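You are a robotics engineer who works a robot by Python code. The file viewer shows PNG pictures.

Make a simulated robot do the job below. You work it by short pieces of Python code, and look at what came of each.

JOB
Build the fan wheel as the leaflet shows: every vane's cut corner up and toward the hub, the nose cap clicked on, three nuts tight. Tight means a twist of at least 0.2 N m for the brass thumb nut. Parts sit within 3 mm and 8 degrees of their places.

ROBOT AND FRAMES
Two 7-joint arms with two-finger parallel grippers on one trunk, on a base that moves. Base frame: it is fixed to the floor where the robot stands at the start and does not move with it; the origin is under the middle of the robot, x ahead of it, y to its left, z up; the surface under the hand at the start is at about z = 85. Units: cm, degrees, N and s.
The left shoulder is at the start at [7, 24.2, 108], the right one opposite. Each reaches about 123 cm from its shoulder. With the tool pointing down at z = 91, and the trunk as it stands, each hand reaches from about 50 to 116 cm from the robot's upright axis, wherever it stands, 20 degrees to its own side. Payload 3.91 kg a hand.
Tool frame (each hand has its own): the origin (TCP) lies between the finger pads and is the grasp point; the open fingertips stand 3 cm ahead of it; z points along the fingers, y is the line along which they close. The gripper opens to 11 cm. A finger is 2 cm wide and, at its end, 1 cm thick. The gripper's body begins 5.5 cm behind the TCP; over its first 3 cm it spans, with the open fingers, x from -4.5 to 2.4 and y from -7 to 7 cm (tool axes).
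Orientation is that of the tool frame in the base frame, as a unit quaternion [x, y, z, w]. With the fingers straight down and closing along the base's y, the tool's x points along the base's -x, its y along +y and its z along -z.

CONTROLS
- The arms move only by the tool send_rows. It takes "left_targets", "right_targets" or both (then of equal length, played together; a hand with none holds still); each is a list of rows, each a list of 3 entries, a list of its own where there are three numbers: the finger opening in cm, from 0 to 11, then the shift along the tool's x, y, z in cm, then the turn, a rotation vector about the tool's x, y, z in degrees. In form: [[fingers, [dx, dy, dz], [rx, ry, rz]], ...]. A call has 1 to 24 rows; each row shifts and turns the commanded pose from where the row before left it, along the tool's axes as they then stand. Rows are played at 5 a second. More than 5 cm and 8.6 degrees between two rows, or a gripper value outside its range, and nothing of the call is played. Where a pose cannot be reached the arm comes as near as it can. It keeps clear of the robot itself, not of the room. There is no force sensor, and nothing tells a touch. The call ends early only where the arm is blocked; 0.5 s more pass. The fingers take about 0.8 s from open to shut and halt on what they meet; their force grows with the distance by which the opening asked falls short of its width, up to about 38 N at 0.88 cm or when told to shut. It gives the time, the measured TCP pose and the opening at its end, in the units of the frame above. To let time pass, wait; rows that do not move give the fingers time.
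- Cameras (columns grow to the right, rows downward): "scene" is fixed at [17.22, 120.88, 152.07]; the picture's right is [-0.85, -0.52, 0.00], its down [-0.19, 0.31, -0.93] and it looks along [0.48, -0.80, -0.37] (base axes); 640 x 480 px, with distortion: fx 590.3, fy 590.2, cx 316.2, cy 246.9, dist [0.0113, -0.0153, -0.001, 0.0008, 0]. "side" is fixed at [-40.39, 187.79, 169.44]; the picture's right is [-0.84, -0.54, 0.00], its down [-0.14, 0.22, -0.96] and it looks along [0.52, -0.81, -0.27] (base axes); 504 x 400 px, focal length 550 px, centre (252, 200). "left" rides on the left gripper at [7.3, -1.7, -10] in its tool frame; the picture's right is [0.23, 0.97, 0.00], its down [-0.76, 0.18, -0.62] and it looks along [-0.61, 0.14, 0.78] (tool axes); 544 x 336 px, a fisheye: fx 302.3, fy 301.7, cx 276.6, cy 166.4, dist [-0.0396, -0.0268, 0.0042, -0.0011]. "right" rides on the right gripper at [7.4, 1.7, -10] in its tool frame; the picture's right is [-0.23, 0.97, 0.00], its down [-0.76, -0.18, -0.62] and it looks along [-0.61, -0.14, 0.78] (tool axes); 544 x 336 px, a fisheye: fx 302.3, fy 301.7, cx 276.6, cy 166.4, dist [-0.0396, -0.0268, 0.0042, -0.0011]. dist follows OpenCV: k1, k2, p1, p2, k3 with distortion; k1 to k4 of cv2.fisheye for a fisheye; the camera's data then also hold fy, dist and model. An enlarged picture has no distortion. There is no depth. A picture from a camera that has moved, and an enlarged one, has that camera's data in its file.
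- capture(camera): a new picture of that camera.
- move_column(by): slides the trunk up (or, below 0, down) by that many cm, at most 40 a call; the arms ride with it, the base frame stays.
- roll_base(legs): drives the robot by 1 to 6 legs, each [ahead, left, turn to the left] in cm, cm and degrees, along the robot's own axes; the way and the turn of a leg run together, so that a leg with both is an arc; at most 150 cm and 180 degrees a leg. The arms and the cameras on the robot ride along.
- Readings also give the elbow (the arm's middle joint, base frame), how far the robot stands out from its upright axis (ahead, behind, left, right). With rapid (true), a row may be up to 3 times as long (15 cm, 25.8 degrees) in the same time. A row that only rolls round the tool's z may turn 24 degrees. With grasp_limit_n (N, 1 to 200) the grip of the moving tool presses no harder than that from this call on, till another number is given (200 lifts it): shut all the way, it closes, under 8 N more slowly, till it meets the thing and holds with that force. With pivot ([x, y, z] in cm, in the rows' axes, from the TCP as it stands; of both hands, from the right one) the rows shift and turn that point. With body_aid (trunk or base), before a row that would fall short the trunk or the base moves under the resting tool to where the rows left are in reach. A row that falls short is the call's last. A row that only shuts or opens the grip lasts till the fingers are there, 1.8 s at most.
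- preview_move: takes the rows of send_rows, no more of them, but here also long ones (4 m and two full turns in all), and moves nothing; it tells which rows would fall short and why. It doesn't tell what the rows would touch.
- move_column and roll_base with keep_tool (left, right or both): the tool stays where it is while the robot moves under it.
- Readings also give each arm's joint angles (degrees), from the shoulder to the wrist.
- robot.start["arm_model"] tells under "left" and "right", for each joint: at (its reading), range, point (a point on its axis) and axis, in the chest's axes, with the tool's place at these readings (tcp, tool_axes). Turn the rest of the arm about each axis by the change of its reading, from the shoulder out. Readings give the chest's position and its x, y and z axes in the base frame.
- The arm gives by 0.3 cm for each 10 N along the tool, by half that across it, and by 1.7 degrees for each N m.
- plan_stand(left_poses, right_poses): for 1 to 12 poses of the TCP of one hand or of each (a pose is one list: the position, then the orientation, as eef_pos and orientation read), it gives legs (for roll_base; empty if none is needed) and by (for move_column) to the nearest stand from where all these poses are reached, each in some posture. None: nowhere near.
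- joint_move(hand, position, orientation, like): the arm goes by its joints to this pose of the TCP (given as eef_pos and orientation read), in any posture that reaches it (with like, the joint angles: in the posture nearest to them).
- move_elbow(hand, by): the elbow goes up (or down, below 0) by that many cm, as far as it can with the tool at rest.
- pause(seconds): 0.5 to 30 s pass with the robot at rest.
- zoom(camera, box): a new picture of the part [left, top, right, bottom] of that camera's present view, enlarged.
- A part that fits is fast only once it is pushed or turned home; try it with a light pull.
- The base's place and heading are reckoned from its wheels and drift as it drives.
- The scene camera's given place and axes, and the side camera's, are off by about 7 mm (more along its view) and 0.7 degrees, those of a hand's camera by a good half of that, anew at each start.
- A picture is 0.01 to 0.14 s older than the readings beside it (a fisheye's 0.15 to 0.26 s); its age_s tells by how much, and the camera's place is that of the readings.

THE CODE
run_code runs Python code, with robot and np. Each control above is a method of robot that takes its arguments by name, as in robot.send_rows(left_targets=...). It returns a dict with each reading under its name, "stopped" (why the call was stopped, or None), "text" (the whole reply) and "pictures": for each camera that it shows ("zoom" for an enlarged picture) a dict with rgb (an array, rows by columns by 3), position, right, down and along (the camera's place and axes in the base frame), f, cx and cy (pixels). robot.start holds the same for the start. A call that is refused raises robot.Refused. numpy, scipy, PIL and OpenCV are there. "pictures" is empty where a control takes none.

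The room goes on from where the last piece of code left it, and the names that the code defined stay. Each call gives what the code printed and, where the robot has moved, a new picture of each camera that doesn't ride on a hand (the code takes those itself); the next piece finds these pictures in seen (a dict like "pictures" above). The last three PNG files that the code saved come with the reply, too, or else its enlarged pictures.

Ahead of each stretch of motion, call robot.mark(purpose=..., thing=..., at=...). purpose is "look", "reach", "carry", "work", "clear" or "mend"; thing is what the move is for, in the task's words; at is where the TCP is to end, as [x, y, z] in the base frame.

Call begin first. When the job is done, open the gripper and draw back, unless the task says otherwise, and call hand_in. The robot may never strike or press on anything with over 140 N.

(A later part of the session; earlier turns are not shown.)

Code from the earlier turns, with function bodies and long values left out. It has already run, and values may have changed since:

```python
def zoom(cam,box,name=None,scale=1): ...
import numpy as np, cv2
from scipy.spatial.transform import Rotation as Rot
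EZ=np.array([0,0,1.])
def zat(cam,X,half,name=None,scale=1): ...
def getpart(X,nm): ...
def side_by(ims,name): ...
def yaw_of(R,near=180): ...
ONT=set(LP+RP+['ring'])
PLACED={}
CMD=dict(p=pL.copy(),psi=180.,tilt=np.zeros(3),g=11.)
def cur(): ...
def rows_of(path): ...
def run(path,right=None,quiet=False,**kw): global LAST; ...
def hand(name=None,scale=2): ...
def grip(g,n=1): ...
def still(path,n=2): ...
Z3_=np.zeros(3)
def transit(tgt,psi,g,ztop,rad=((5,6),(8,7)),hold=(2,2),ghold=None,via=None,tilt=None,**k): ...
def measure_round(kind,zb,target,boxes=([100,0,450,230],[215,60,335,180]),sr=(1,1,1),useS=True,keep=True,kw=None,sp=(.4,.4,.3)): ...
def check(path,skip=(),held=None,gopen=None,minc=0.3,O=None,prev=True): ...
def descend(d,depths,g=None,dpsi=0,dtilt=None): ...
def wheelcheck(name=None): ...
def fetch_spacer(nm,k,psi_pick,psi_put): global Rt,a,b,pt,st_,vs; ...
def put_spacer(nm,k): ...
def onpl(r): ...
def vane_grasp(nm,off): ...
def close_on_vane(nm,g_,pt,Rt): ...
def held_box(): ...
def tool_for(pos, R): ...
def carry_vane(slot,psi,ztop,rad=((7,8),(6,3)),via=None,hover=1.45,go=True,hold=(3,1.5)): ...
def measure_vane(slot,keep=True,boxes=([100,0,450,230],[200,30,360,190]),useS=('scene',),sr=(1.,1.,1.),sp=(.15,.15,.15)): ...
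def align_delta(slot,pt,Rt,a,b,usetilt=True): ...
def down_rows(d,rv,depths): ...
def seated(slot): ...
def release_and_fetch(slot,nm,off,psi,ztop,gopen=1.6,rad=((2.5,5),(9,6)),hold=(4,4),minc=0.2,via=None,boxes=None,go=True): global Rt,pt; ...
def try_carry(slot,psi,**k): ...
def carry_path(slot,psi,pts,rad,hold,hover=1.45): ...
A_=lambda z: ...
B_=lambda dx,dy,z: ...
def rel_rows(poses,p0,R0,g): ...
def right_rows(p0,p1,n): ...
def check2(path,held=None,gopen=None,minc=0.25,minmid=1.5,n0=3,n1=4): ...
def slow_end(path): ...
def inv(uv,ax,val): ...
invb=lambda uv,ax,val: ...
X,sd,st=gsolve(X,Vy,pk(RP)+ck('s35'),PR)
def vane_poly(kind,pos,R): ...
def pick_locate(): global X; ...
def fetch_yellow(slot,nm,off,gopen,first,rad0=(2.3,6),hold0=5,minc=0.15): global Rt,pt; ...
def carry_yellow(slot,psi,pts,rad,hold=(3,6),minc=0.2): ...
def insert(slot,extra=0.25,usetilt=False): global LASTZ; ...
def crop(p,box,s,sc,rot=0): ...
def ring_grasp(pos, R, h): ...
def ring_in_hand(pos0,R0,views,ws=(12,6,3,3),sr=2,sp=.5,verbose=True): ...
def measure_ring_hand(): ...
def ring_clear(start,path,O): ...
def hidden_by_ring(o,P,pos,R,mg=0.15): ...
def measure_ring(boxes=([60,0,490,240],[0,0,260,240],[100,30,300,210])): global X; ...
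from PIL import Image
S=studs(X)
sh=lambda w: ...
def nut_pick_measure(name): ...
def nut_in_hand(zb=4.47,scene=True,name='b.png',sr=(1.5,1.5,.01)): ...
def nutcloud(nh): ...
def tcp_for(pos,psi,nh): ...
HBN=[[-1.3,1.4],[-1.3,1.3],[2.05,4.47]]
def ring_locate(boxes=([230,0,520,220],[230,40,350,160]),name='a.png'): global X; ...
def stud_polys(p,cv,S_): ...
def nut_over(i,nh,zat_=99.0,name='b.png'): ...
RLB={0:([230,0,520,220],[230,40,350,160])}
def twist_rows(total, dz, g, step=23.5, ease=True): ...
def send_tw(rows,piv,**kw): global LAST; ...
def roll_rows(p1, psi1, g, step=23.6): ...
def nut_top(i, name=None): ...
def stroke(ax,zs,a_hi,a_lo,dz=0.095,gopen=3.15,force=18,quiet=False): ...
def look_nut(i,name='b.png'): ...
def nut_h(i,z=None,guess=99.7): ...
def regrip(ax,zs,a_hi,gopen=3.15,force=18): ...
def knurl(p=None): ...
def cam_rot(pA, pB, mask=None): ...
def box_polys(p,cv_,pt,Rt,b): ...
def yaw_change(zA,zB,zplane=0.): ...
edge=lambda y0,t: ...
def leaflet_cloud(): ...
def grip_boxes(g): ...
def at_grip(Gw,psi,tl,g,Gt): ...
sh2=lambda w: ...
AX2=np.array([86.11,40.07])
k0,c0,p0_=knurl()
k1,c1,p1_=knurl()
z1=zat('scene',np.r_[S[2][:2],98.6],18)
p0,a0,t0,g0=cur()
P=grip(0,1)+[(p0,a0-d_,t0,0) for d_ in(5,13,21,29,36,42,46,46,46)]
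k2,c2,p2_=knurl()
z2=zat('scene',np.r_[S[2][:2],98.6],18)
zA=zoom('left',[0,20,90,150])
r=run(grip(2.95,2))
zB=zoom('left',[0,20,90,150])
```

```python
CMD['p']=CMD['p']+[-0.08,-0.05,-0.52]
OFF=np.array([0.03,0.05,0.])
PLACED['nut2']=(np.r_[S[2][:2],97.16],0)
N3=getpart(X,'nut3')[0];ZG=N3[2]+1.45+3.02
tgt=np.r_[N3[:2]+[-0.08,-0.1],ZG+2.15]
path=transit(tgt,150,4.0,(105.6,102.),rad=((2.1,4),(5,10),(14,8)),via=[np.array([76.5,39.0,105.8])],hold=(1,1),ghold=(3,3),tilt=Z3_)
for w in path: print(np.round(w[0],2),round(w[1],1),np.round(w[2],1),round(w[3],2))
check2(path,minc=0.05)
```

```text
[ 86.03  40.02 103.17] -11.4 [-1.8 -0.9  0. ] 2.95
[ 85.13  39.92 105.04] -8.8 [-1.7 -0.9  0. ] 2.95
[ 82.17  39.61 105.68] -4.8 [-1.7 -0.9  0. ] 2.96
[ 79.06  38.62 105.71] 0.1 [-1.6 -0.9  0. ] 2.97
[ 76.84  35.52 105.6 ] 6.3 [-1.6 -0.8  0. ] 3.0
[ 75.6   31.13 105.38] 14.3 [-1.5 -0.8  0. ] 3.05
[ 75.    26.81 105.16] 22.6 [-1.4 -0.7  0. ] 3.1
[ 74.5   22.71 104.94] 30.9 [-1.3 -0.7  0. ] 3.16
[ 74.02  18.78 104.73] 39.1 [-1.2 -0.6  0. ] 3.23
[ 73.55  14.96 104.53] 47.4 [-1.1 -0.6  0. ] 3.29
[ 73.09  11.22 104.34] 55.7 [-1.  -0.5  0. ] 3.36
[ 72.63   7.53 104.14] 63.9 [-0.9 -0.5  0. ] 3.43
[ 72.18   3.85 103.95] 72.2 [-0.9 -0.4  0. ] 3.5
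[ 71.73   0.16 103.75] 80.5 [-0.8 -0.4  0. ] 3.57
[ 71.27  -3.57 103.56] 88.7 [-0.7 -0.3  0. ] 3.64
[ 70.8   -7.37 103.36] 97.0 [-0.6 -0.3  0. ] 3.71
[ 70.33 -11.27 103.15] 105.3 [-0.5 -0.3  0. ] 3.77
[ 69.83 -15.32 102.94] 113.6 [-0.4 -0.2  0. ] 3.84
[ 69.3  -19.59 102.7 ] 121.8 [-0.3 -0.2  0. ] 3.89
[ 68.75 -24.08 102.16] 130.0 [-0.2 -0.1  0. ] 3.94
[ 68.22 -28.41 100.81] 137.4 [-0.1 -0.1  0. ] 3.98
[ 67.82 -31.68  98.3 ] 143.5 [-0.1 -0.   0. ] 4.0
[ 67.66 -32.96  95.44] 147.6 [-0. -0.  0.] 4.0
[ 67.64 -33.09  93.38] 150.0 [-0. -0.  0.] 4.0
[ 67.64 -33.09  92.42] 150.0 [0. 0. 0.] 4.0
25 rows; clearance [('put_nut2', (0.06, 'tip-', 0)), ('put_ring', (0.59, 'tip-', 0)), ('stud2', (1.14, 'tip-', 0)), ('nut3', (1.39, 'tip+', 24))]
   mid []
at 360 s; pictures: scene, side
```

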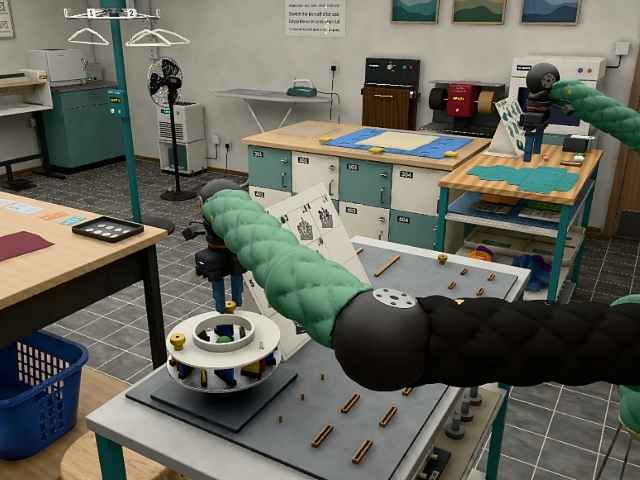

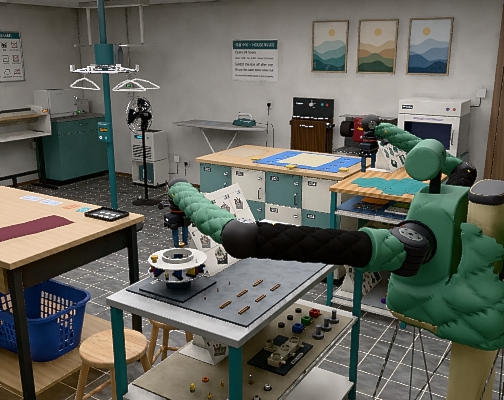

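```python
for ps in(148,145,142,138,134):
    path=transit(tgt,ps,4.0,(105.6,101.),rad=((2.1,4),(5,10),(14,7)),via=[np.array([76.5,39.0,105.8])],hold=(1,1),ghold=(3,3),tilt=Z3_)
    if len(path)<=24: break
print(ps,len(path))
check2(path,minc=0.05)
robot.mark(purpose='reach',thing='brass thumb nut',at=[float(v) for v in np.r_[N3[:2],ZG]])
run(path,quiet=True);run(grip(4.0,2))
hand('a.png')
pt,Rt,a,a2=nut_pick_measure('nut3')
```

```text
138 24
24 rows; clearance [('put_nut2', (0.06, 'tip-', 0)), ('put_ring', (0.59, 'tip-', 0)), ('stud2', (1.14, 'tip-', 0)), ('nut3', (1.39, 'tip+', 23))]
   mid []
t 366.1 pos [ 67.8  -32.99  92.4 ] psi 137.80 tilt [0.082 0.214] g 3.91 | meas-cmd [ 0.155  0.101 -0.023] q [112.0, -6.7, -110.6, 83.5, 115.5, -71.0, 39.8] stopped None
nut at [ 67.727 -32.932  85.851] x [ 0.003  0.059  0.048  0.236  0.056 -0.   ] sd [0.007 0.007 0.012 0.187 0.167 0.01 ] [(143, 0.32)]
nut at [ 67.706 -32.935  85.805] x [-0.019  0.056  0.003 -0.565 -0.11   0.   ] sd [0.01  0.026 0.01  0.256 0.219 0.01 ] [(103, 0.94)]
tool (reading) [ 67.767 -32.847  92.247] cmd [ 67.645 -33.091  92.423] nut in tool [-0.067 -0.094  6.396] nut - tool [-0.039 -0.085 -6.396]
at 366 s; pictures: scene, side, a.png, b.png
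```

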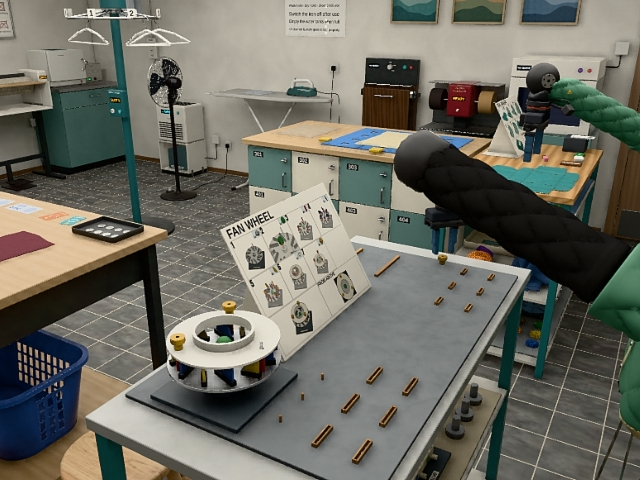

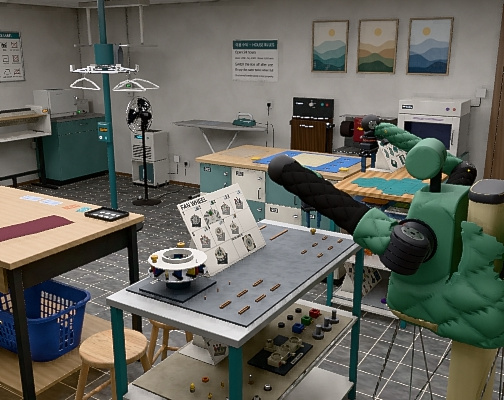

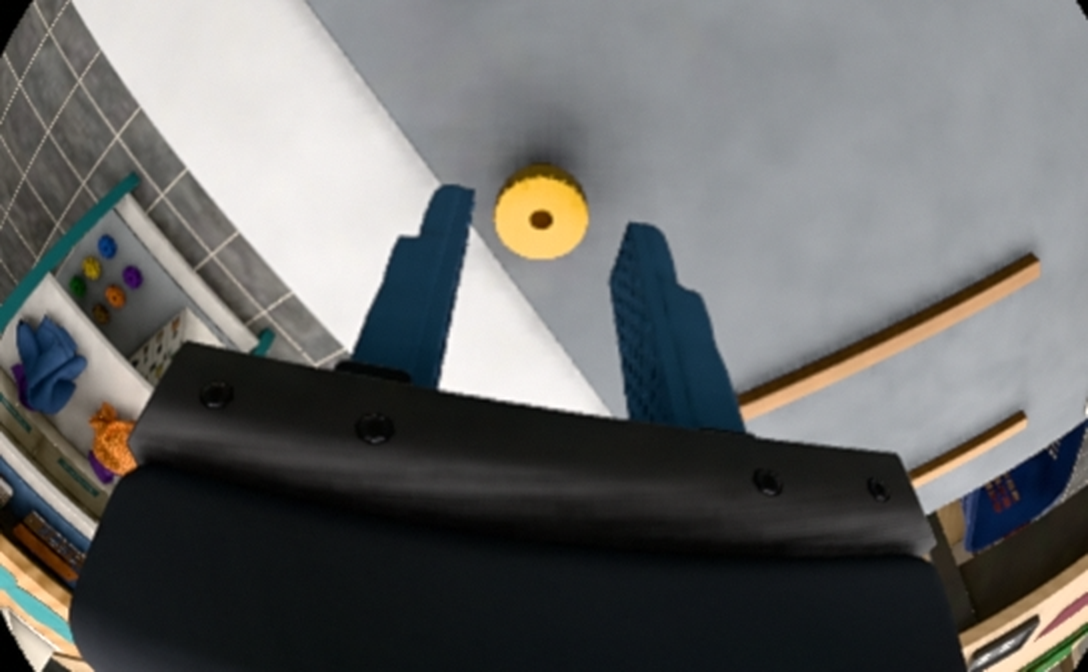

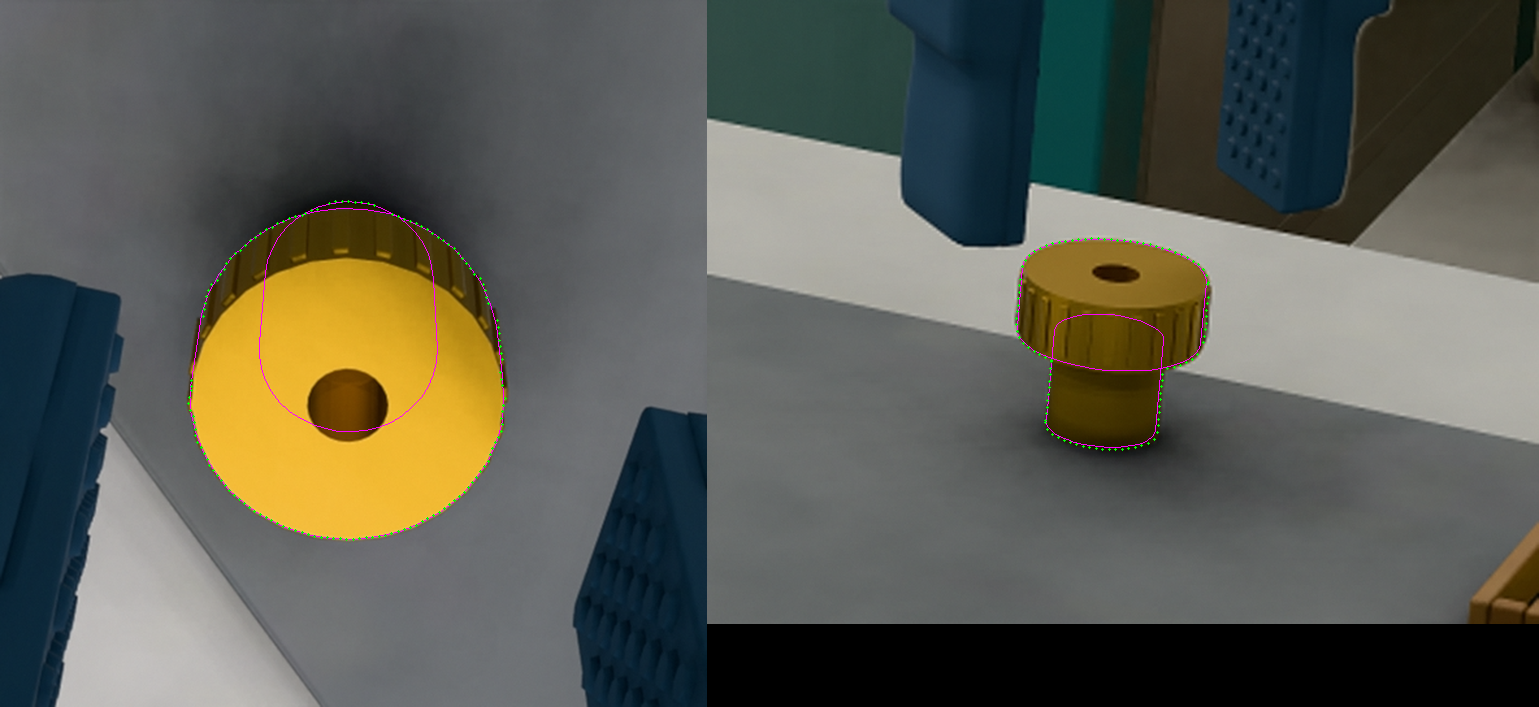

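```python
d=Rt@np.array([-0.06,-0.08,0]);d[2]=0
path=descend(d,[0.9,1.6,1.96,1.96])
path=[(w[0],w[1],w[2],g) for w,g in zip(path,[3.8,3.6,3.4,3.4])]
run(path,quiet=True)
run(grip(0,3),grasp_limit_n=18)
nh,nR=nut_in_hand()
ONT.discard('nut3')
PSI0=312;NH=np.array([nh[0]-0.05,nh[1],nh[2]+0.08])
OFF=np.array([0.07,0.15,-0.03])
tgt=tcp_for(np.r_[S[1][:2],98.62+0.8],PSI0,NH)-OFF
path=transit(tgt,PSI0,0,(99.,106.0),rad=((6,10),(8,1.8)),hold=(1,1))
for w in path: print(np.round(w[0],2),round(w[1],1),round(w[3],2))
check2(path,held=HBN,gopen=2.55)
```

```text
t 368.7 pos [ 67.63 -33.19  90.6 ] psi 137.80 tilt [0.255 0.024] g 2.53 | meas-cmd [-0.005  0.     0.137] q [111.3, -7.3, -111.7, 83.7, 114.8, -69.6, 40.2] stopped None
nut at [ 67.579 -33.014  86.085] x [-0.023  0.009  0.011  0.592 -0.234  0.   ] sd [0.005 0.005 0.01  0.168 0.144 0.01 ] [(131, 0.27)]
nut in tool [ 0.023 -0.009  4.459] axis in tool [-0.192 -0.348]
[ 67.64 -33.19  91.89] 138.5 0.0
[ 67.65 -32.93  94.76] 142.4 0.0
[ 67.78 -31.08  97.43] 147.3 0.0
[ 68.05 -27.29  99.18] 154.3 0.0
[ 68.35 -23.04  99.89] 162.4 0.0
[ 68.63 -19.06 100.23] 170.4 0.0
[ 68.89 -15.31 100.56] 178.5 0.0
[ 69.14 -11.72 100.87] 186.5 0.0
[ 69.38  -8.26 101.18] 194.5 0.0
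[ 69.62  -4.88 101.47] 202.6 0.0
[ 69.85  -1.56 101.76] 210.6 0.0
[ 70.08   1.72 102.05] 218.7 0.0
[ 70.31   4.99 102.33] 226.7 0.0
[ 70.54   8.26 102.62] 234.7 0.0
[ 70.77  11.56 102.91] 242.8 0.0
[ 71.   14.9 103.2] 250.8 0.0
[ 71.24  18.31 103.5 ] 258.9 0.0
[ 71.49  21.83 103.8 ] 266.9 0.0
[ 71.75  25.47 104.12] 275.0 0.0
[ 72.01  29.31 104.46] 283.0 0.0
[ 72.3   33.41 104.81] 291.0 0.0
[ 72.61  37.81 105.2 ] 298.9 0.0
[ 72.89  41.85 105.48] 305.4 0.0
[ 73.1   44.86 105.39] 309.6 0.0
[ 73.23  46.7  104.81] 312.0 0.0
[ 73.25  47.01 103.99] 312.0 0.0
26 rows; clearance [('stud1', (0.79, 'held', 25)), ('put_ring', (1.12, 'held', 25))]
   mid []
at 369 s; pictures: scene, side, b.png
```

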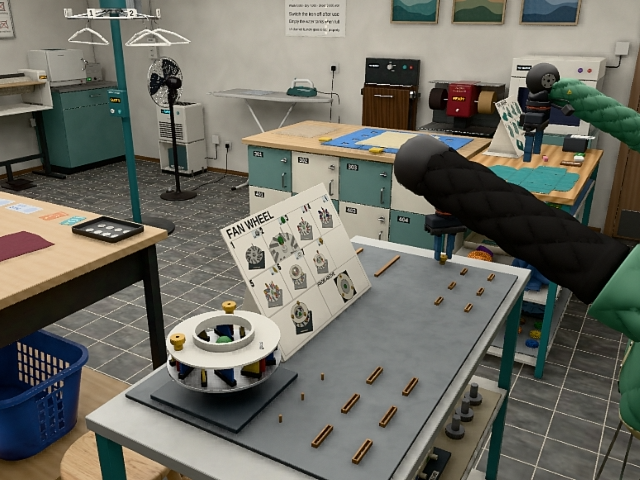

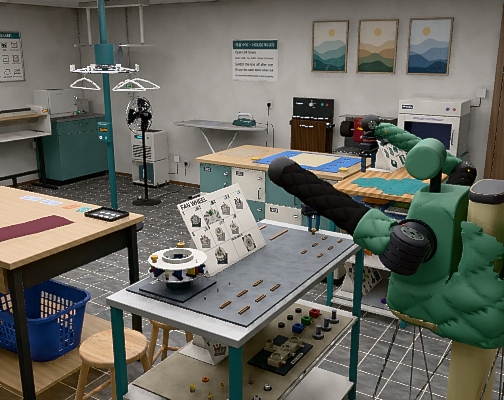

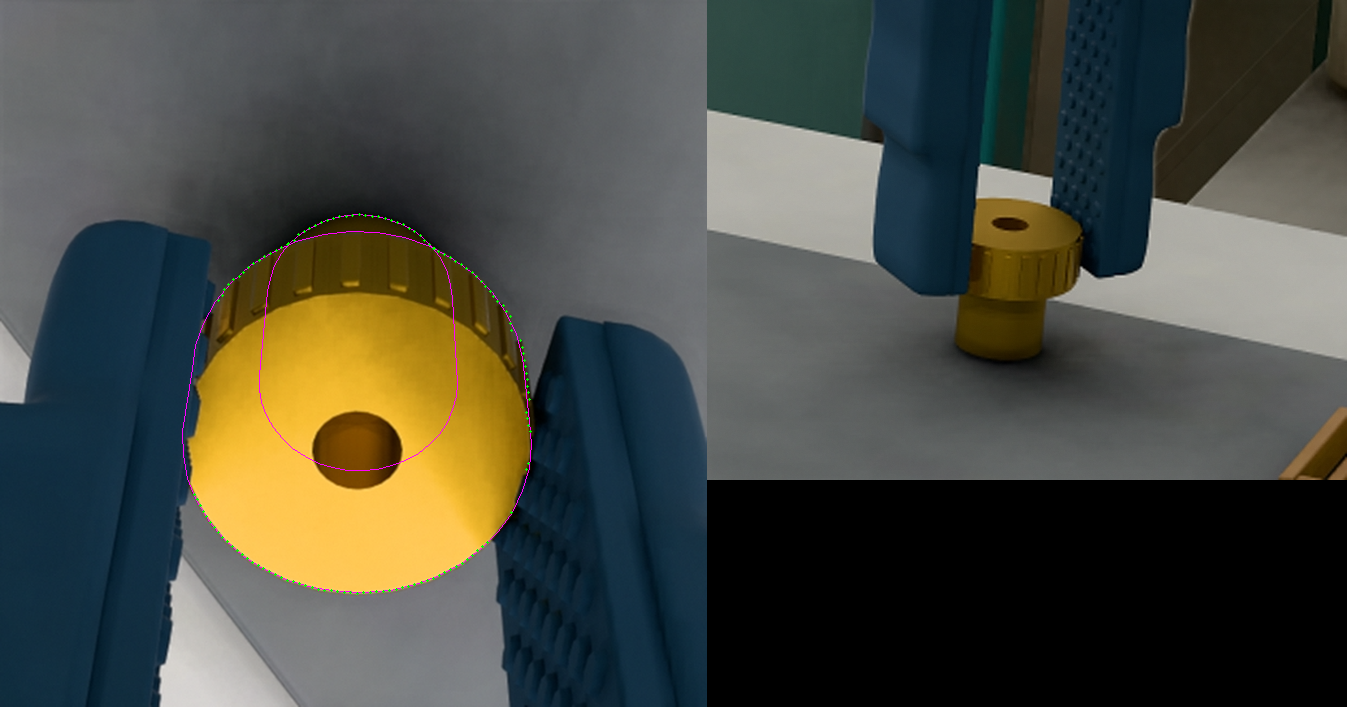

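```python
for PSI0 in(292,288,284,280,276,272):
    tgt=tcp_for(np.r_[S[1][:2],98.62+0.7],PSI0,NH)-OFF
    path=transit(tgt,PSI0,0,(99.,106.0),rad=((6,10),(8,1.5)),hold=(1,1))
    if len(path)<=24: break
print(PSI0,len(path),[np.round(w[0],2) for w in path[-4:]])
check2(path,held=HBN,gopen=2.55)
robot.mark(purpose='carry',thing='brass thumb nut',at=[float(v) for v in tgt])
run(path,quiet=True);r=run(grip(0,2))
print(r["left joints allow a turn about the tool's z of"])
h=hand('a.png')
nh,nR=nut_in_hand(4.46,scene=False,name='c.png')
RLB[1]=([20,0,330,230],[200,40,320,160])
pt,Rt,nb,a=nut_over(1,nh,99.3)
```

```text
292 24 [array([ 72.9 ,  42.03, 105.5 ]), array([ 73.11,  45.08, 105.44]), array([ 73.24,  46.91, 104.79]), array([ 73.24,  47.01, 103.89])]
24 rows; clearance [('stud1', (0.69, 'held', 23)), ('put_ring', (1.25, 'held', 23))]
   mid []
t 375.0 pos [ 73.54  46.97 103.68] psi 291.86 tilt [-0.285  0.193] g 2.53 | meas-cmd [ 0.295 -0.038 -0.209] q [130.0, 63.5, -124.9, 102.1, 106.7, -88.2, 144.9] stopped None
[310.0, -30.0]
nut at [73.5   46.9   99.132] x [ 0.015 -0.011 -0.113 -0.496  0.086  0.   ] sd [0.005 0.005 0.01  0.139 0.157 0.01 ] [(115, 0.28)]
nut in tool [ 0.015 -0.011  4.573] axis in tool [-0.36  -0.132]
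tool [ 73.418  47.175 103.756] 291.86 [-0.063  0.169] vis-cmd [ 0.173  0.167 -0.133] sd [0.017 0.019 0.012 0.057 0.055 0.046] {'s92_0:x0': (151, 0.15), 's92_1:x0': (25, 0.56)}
nut bottom (hand) [73.42  47.16  99.183] stud-nut [-0.107  0.026]
nut at [73.304 47.235 99.168] x [-0.116  0.075  0.085 -1.113 -0.358  0.   ] sd [0.056 0.073 0.051 0.152 0.182 0.01 ] [(97, 0.35)]
lateral stud-nut: hand 0.069 scene 0.023 lat [-0.796 -0.606] scene z at hand depth 99.094
at 375 s; pictures: scene, side, a.png, c.png, b.png
```

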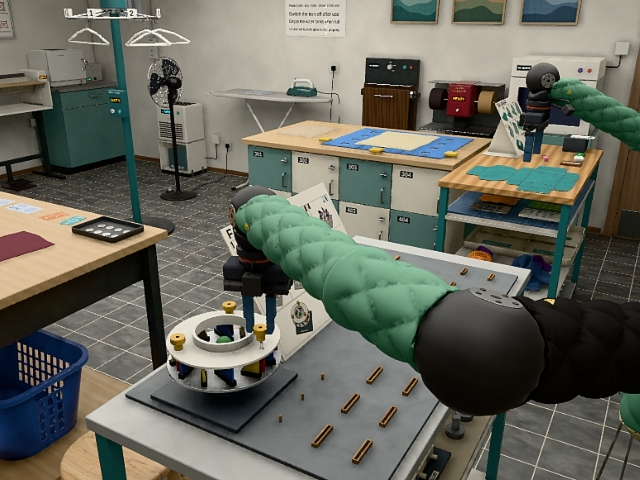

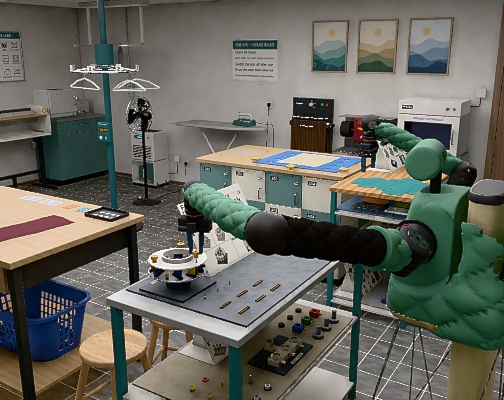

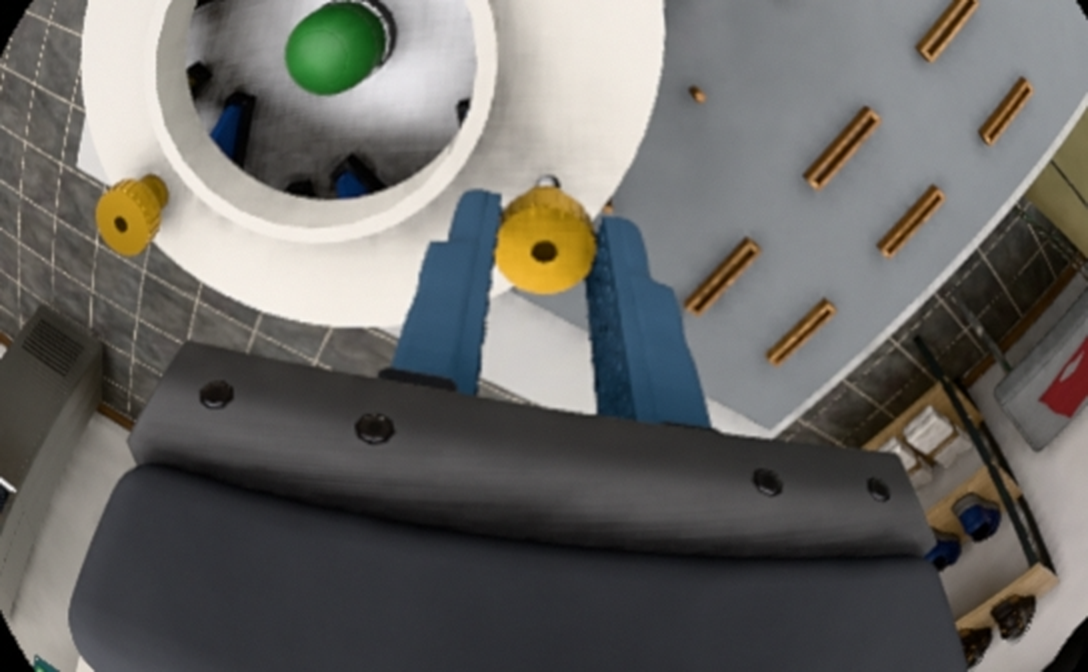

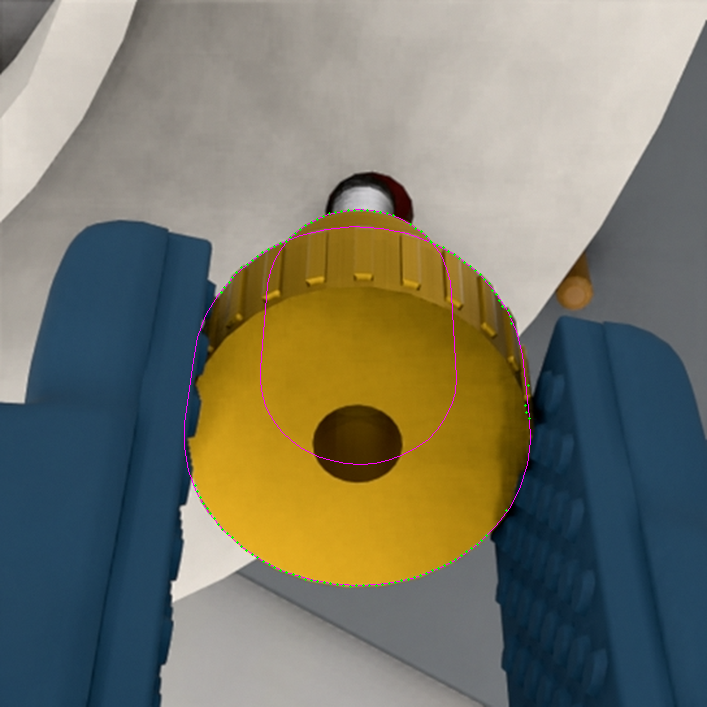

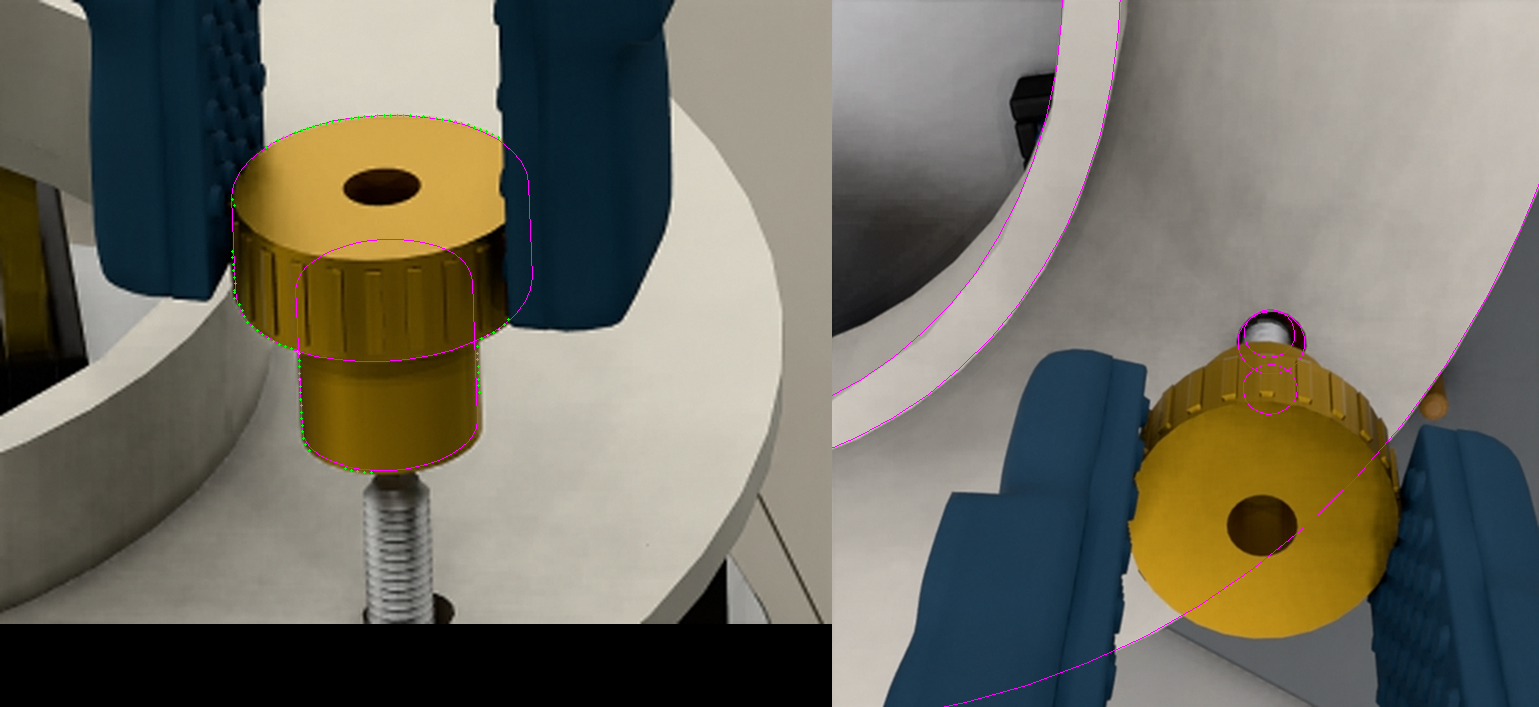

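```python
run(still(descend([-0.08,0.10],[0.2,0.34]),3))
pt,Rt,nb,a=nut_over(1,nh,99.0)
hh=nut_h(1,zat('scene',np.r_[S[1][:2],99.8],18),101.1)
```

```text
t 376.1 pos [ 73.39  47.09 103.45] psi 291.86 tilt [-0.285  0.193] g 2.53 | meas-cmd [ 0.225 -0.018 -0.099] q [129.8, 63.8, -124.9, 102.2, 106.5, -88.0, 144.8] stopped None
tool [ 73.366  47.341 103.472] 291.84 [-0.036  0.21 ] vis-cmd [ 0.201  0.233 -0.077] sd [0.016 0.018 0.012 0.057 0.053 0.043] {'s93_0:x0': (146, 0.15), 's93_1:x0': (27, 0.44)}
nut bottom (hand) [73.365 47.328 98.899] stud-nut [-0.052 -0.142]
nut at [73.253 47.393 98.871] x [-0.112  0.065  0.072 -1.158 -0.514  0.   ] sd [0.056 0.073 0.051 0.164 0.171 0.01 ] [(84, 0.33)]
lateral stud-nut: hand 0.127 scene 0.077 lat [-0.796 -0.606] scene z at hand depth 98.802
nut top z 101.120  lateral -0.091  size [0.771 0.372]
at 376 s; pictures: scene, side, b.png
```

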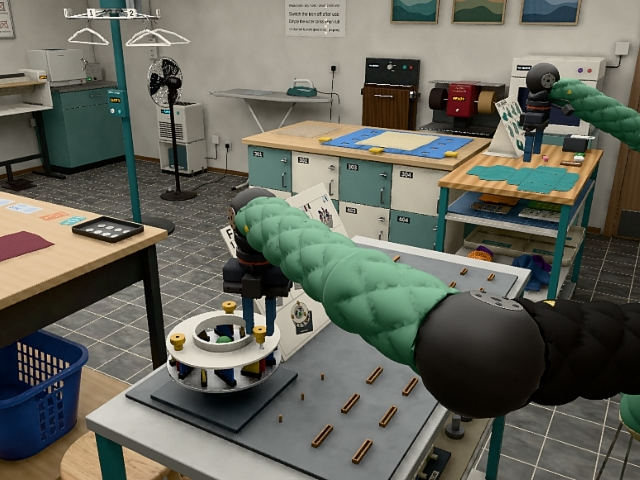

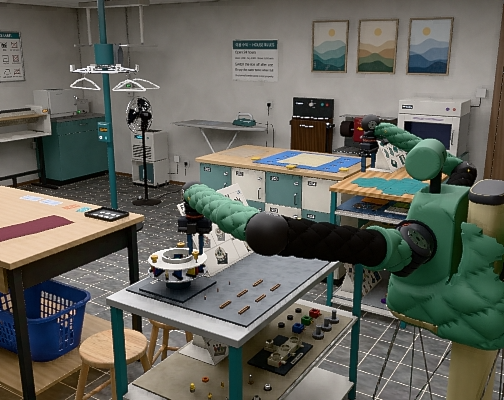

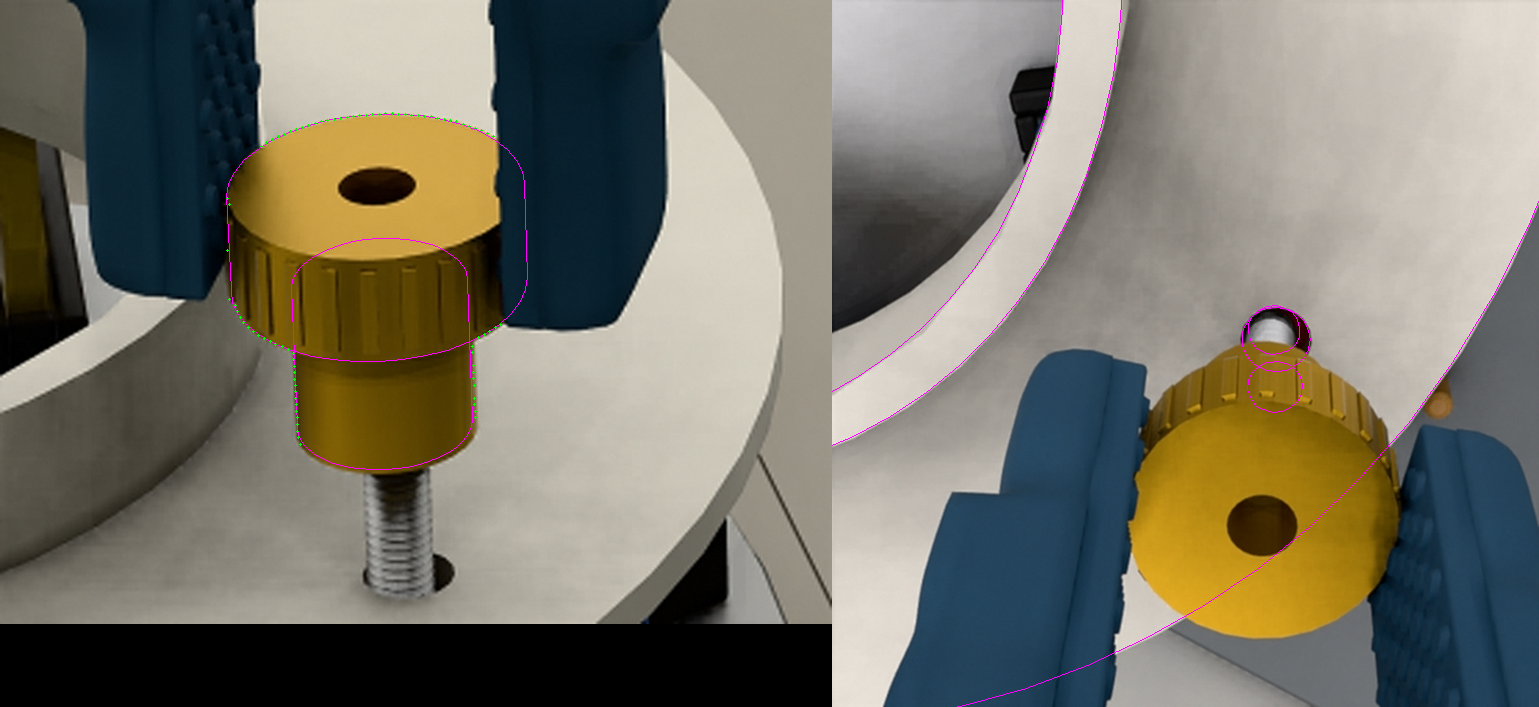

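```python
robot.mark(purpose='carry',thing='brass thumb nut',at=[float(v) for v in CMD['p']+[-0.05,-0.07,-1.33]])
run(descend([-0.05,-0.07],[0.06,0.3,0.6]))
h1=nut_h(1,zat('scene',np.r_[S[1][:2],99.4],18),100.55)
assert h1 is not None and h1<100.72
D=h1-99.95+0.13
run(still(descend([0,0],[0.3,D-0.15,D]),2))
print(nut_h(1,guess=99.95))
nh,nR=nut_in_hand(4.55,scene=False,name='c.png')
pt,Rt,nb,a=nut_over(1,nh,98.6)
```

```text
t 377.0 pos [ 73.36  47.13 102.97] psi 291.86 tilt [-0.285  0.193] g 2.53 | meas-cmd [0.245 0.092 0.021] q [129.5, 63.9, -124.9, 102.4, 106.2, -87.7, 145.0] stopped None
nut top z 100.685  lateral -0.002  size [0.761 0.374]
t 378.1 pos [ 73.37  47.06 102.26] psi 291.86 tilt [-0.285  0.193] g 2.53 | meas-cmd [0.255 0.022 0.176] q [128.9, 64.0, -124.9, 102.6, 105.9, -87.2, 145.0] stopped None
nut top z 99.960  lateral 0.007  size [0.764 0.376]
99.96
nut at [73.296 47.012 97.766] x [ 0.039 -0.024 -0.02  -0.566 -0.368 -0.   ] sd [0.005 0.005 0.01  0.134 0.157 0.01 ] [(120, 0.25)]
nut in tool [ 0.037 -0.027  4.57 ] axis in tool [-0.579  0.346]
tool [ 73.285  47.308 102.322] 291.86 [-0.092  0.153] vis-cmd [0.17  0.27  0.238] sd [0.014 0.019 0.011 0.055 0.061 0.069] {'s95_0:x0': (138, 0.16), 's95_1:x0': (19, 0.5)}
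nut bottom (hand) [73.312 47.277 97.752] stud-nut [ 0.001 -0.091]
nut at [73.189 47.349 97.725] x [-0.123  0.073  0.073 -1.221 -0.554  0.   ] sd [0.056 0.073 0.052 0.177 0.227 0.01 ] [(92, 0.39)]
lateral stud-nut: hand 0.054 scene -0.000 lat [-0.796 -0.606] scene z at hand depth 97.647
at 378 s; pictures: scene, side, c.png, b.png
```

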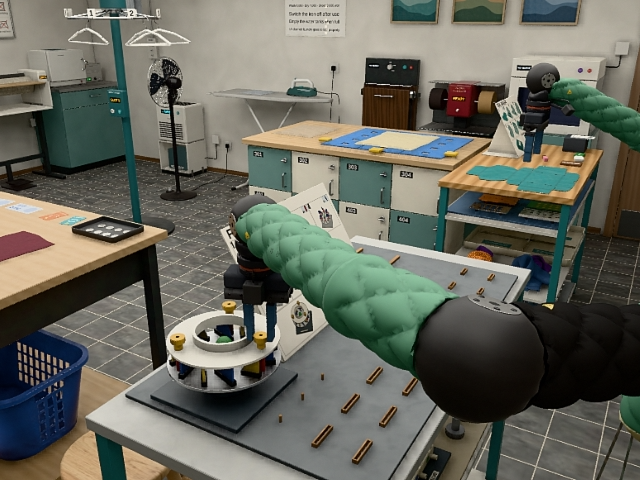

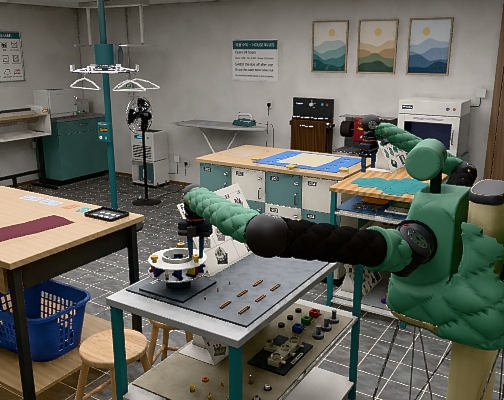

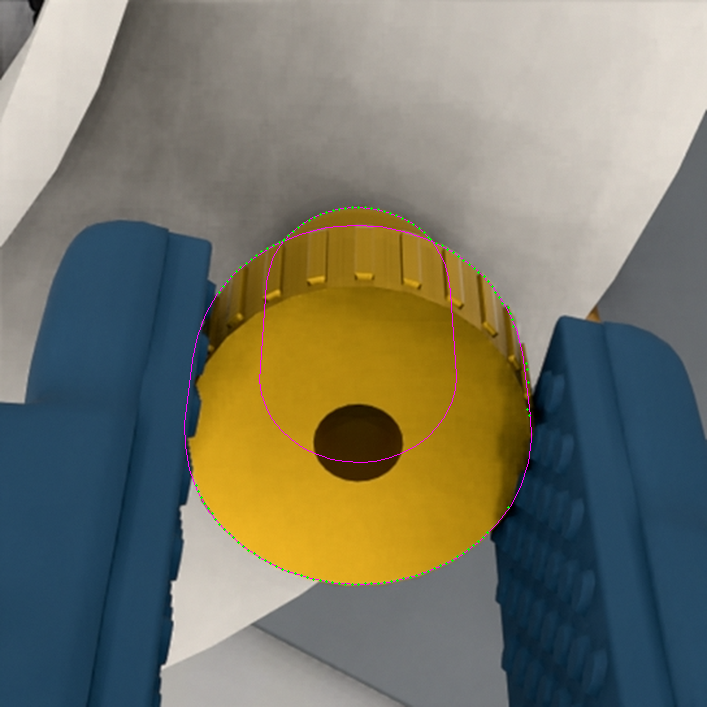

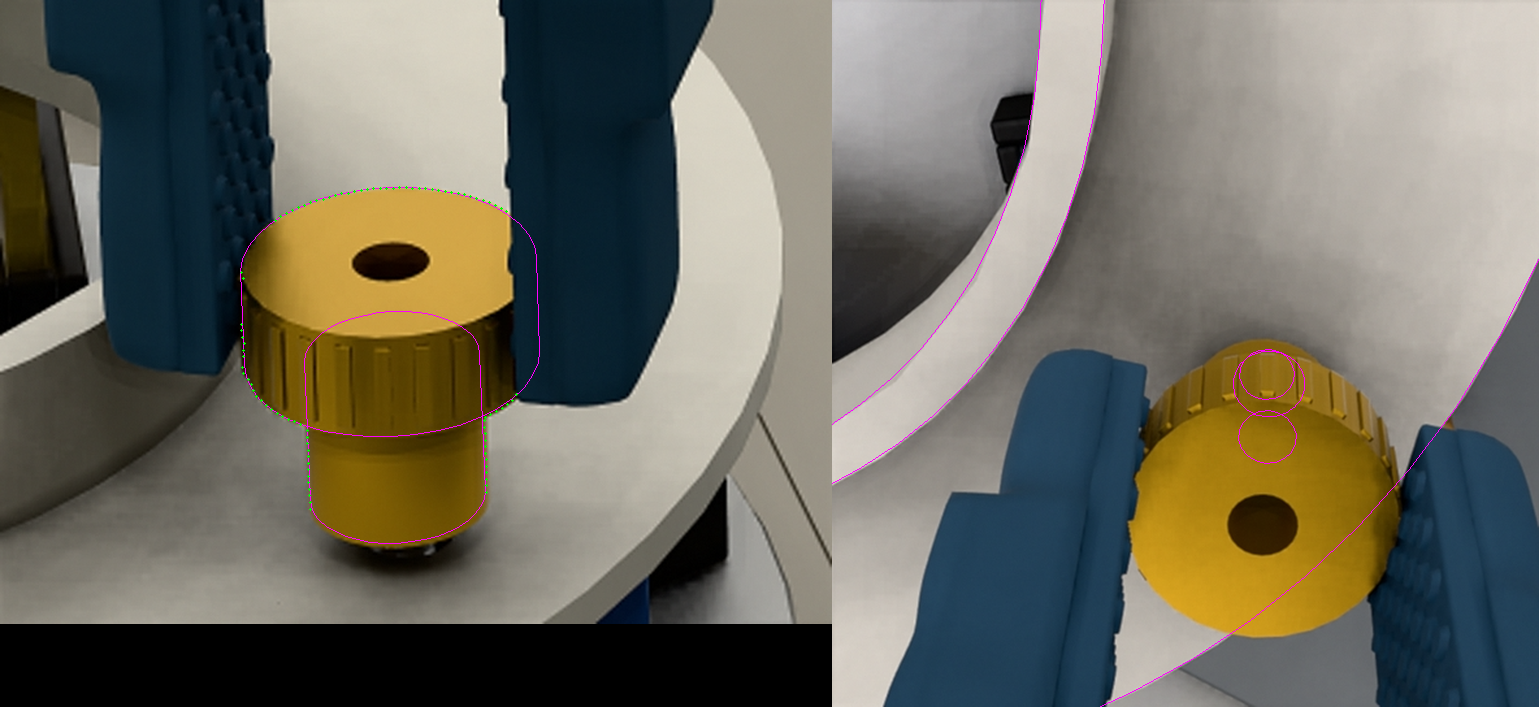

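```python
AX1=np.array([73.15,47.07])
robot.mark(purpose='work',thing='brass thumb nut',at=[float(AX1[0]),float(AX1[1]),102.06])
r=run(roll_rows(np.r_[AX1,102.07],-18,0));hp=nut_h(1,guess=99.87)
assert abs(hp-(99.96-0.086))<0.025
zs=102.15
for k in range(3):
    r=stroke(AX1,zs,313,-18,dz=0.09);hh=nut_h(1,guess=hp-.09)
    if hh is None or abs(hp-hh-0.092)>0.02: print('unexpected');break
    hp=hh;zr=r['left_eef_pos'][2]
    zs=CMD['p'][2]+max(0.,min(0.3,102.1-zr));print('next start',zs)
p,z=look_nut(1)
```

```text
t 381.5 pos [ 73.37  47.18 102.18] psi -17.83 tilt [ 0.078 -0.244] g 2.53 | meas-cmd [0.22 0.11 0.11] q [116.3, 66.8, -108.6, 102.9, 100.9, -92.9, -163.1] stopped None
nut top z 99.875  lateral 0.011  size [0.777 0.376]
t 390.1 pos [ 73.38  47.18 102.13] psi -17.95 tilt [-0.036 -0.226] g 2.36 | meas-cmd [0.23 0.11 0.07] q [116.6, 66.8, -109.1, 102.9, 101.0, -92.6, -163.2] stopped None
nut top z 99.780  lateral 0.014  size [0.765 0.376]
next start 102.06
t 399.6 pos [ 73.34  47.05 102.06] psi -18.19 tilt [0.131 0.095] g 2.34 | meas-cmd [ 0.19 -0.02  0.09] q [116.4, 66.7, -108.8, 102.8, 101.0, -93.0, -163.6] stopped None
nut top z 99.695  lateral 0.011  size [0.765 0.389]
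next start 102.00999999999999
t 408.9 pos [ 73.3   47.12 101.92] psi -18.06 tilt [-0.018 -0.113] g 2.51 | meas-cmd [0.15 0.05 0.  ] q [117.4, 66.8, -109.9, 103.0, 101.2, -92.5, -163.4] stopped None
nut top z 99.600  lateral 0.012  size [0.766 0.389]
next start 102.09999999999998
at 409 s; pictures: scene, side, b.png
```

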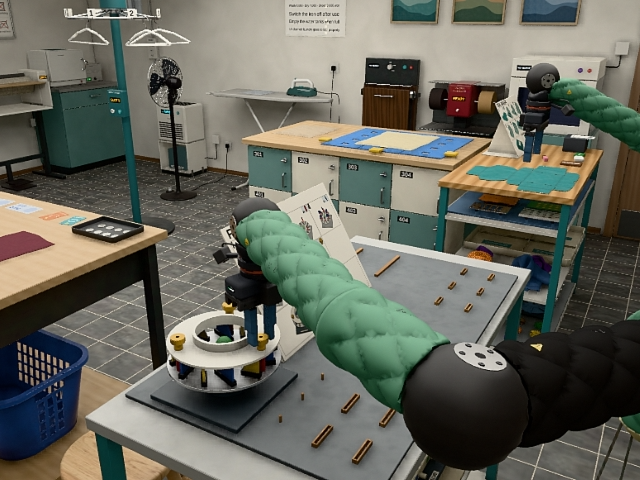

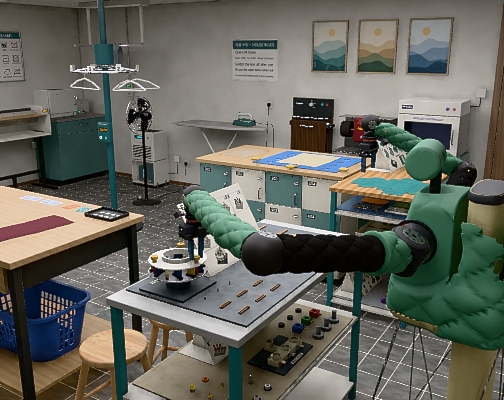

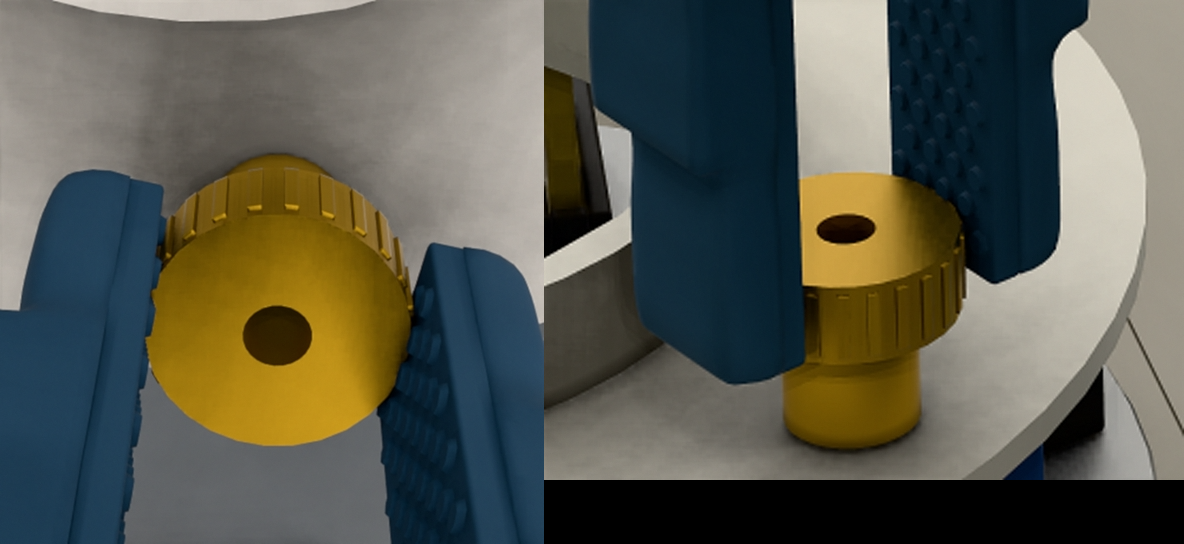

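```python
robot.mark(purpose='work',thing='brass thumb nut',at=[float(AX1[0]),float(AX1[1]),101.98])
regrip(AX1,102.02,186,force=200)
k0,c0,p0_=knurl();print('knurl',k0,c0)
p0,a0,t0,g0=cur()
P=[(p0-0.04*EZ*min(d_/140,1),a0-d_,t0,0) for d_ in(12,34,56,78,100,120,136,149,160,170,179,187,193,198,198,198)]
r=run(P)
zA=zoom('left',[0,20,90,150]);zA2=zoom('left',[440,20,530,150])
k2,c2,p2_=knurl();print('knurl',k2,c2,nut_h(1))
z2=zat('scene',np.r_[S[1][:2],98.6],18)
side_by([Image.fromarray(q['rgb']) for q in(p0_,p2_,z2)],'b.png')
```

```text
t 412.4 pos [ 73.28  47.09 101.88] psi 186.07 tilt [-0.018  0.343] g 2.35 | meas-cmd [ 0.13  0.02 -0.14] q [124.1, 65.3, -118.7, 102.8, 103.7, -89.7, 40.1] stopped None
knurl 2.1641118090990767 [-0.003 -0.018  4.466]
t 415.7 pos [ 73.14  47.08 101.72] psi -11.59 tilt [0.126 0.102] g 2.48 | meas-cmd [-0.01  0.01 -0.26] q [117.4, 66.7, -110.0, 103.0, 101.2, -92.6, -156.9] stopped None
bore not found
knurl 1.1051171534651871 [0.105 0.041 4.524] None
at 416 s; pictures: scene, side, b.png
```

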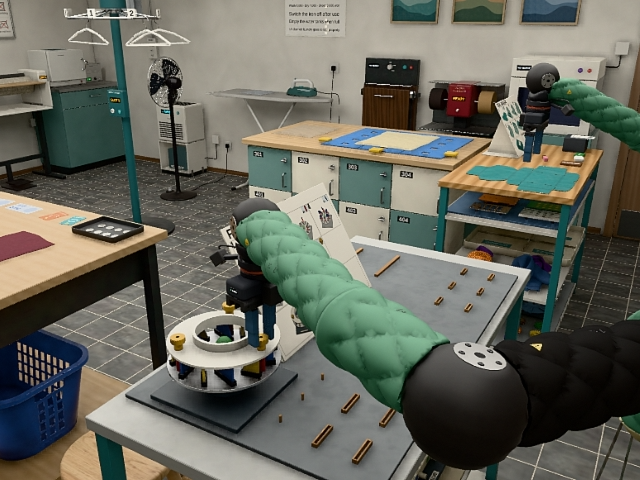

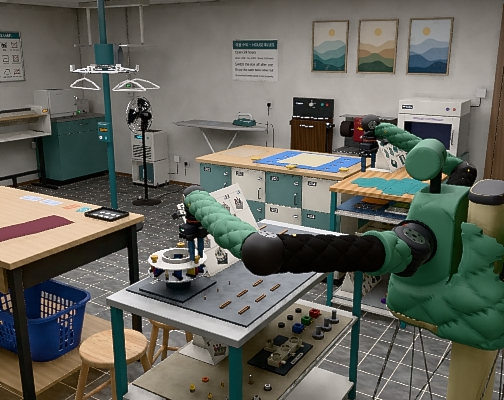

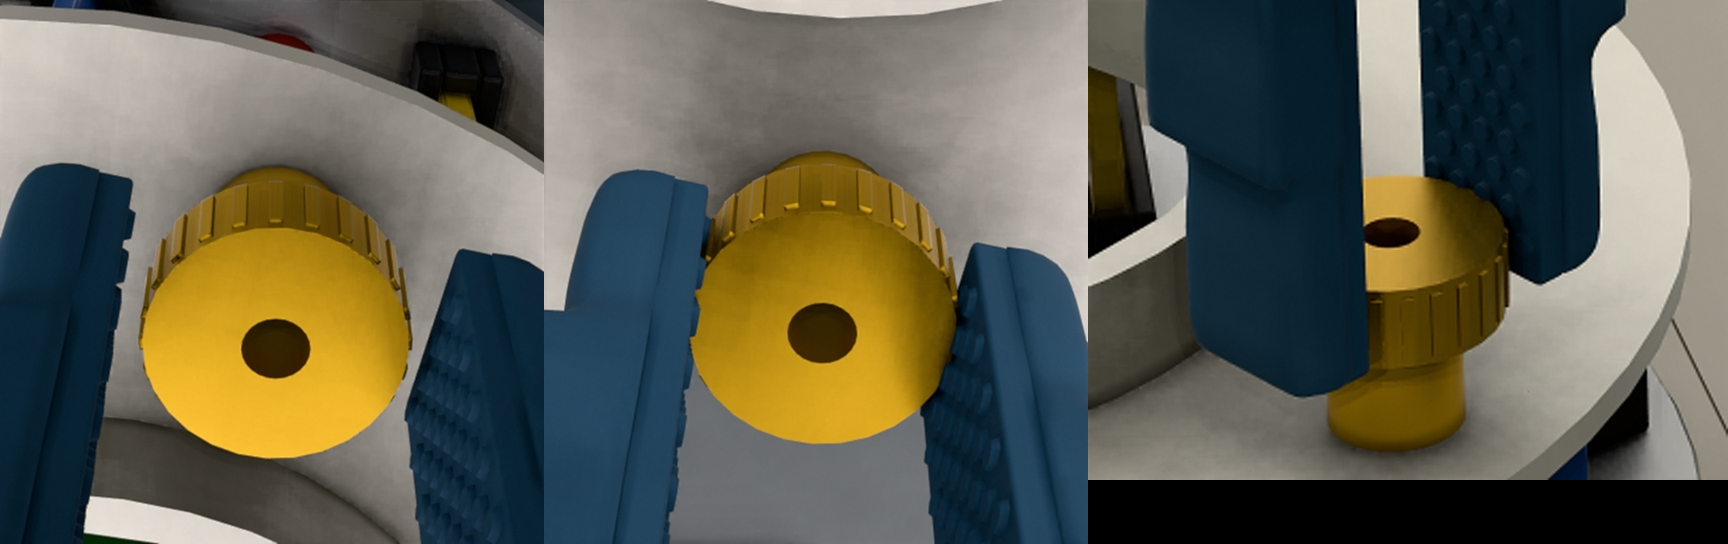

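```python
robot.mark(purpose='clear',thing='brass thumb nut',at=[float(v) for v in CMD['p']])
r=run(grip(3.1,2))
zB=zoom('left',[0,20,90,150]);zB2=zoom('left',[440,20,530,150])
yaw_change(zA,zB);yaw_change(zA2,zB2)
print(nut_h(1))
side_by([Image.fromarray(q['rgb']) for q in(zA,zB,zat('scene',np.r_[S[1][:2],98.6],18))],'b.png')
```

```text
t 416.5 pos [ 73.21  47.07 101.92] psi -12.17 tilt [0.126 0.102] g 3.1 | meas-cmd [ 0.06  0.   -0.06] q [117.3, 66.7, -110.0, 103.0, 101.2, -92.7, -157.4] stopped None
camera turned (base axes) [-0.202  0.243 -1.195] n 265 of 289
camera turned (base axes) [-0.105  0.037 -0.968] n 89 of 102
nut top z 99.550  lateral 0.014  size [0.765 0.389]
99.55
at 417 s; pictures: scene, side, b.png
```

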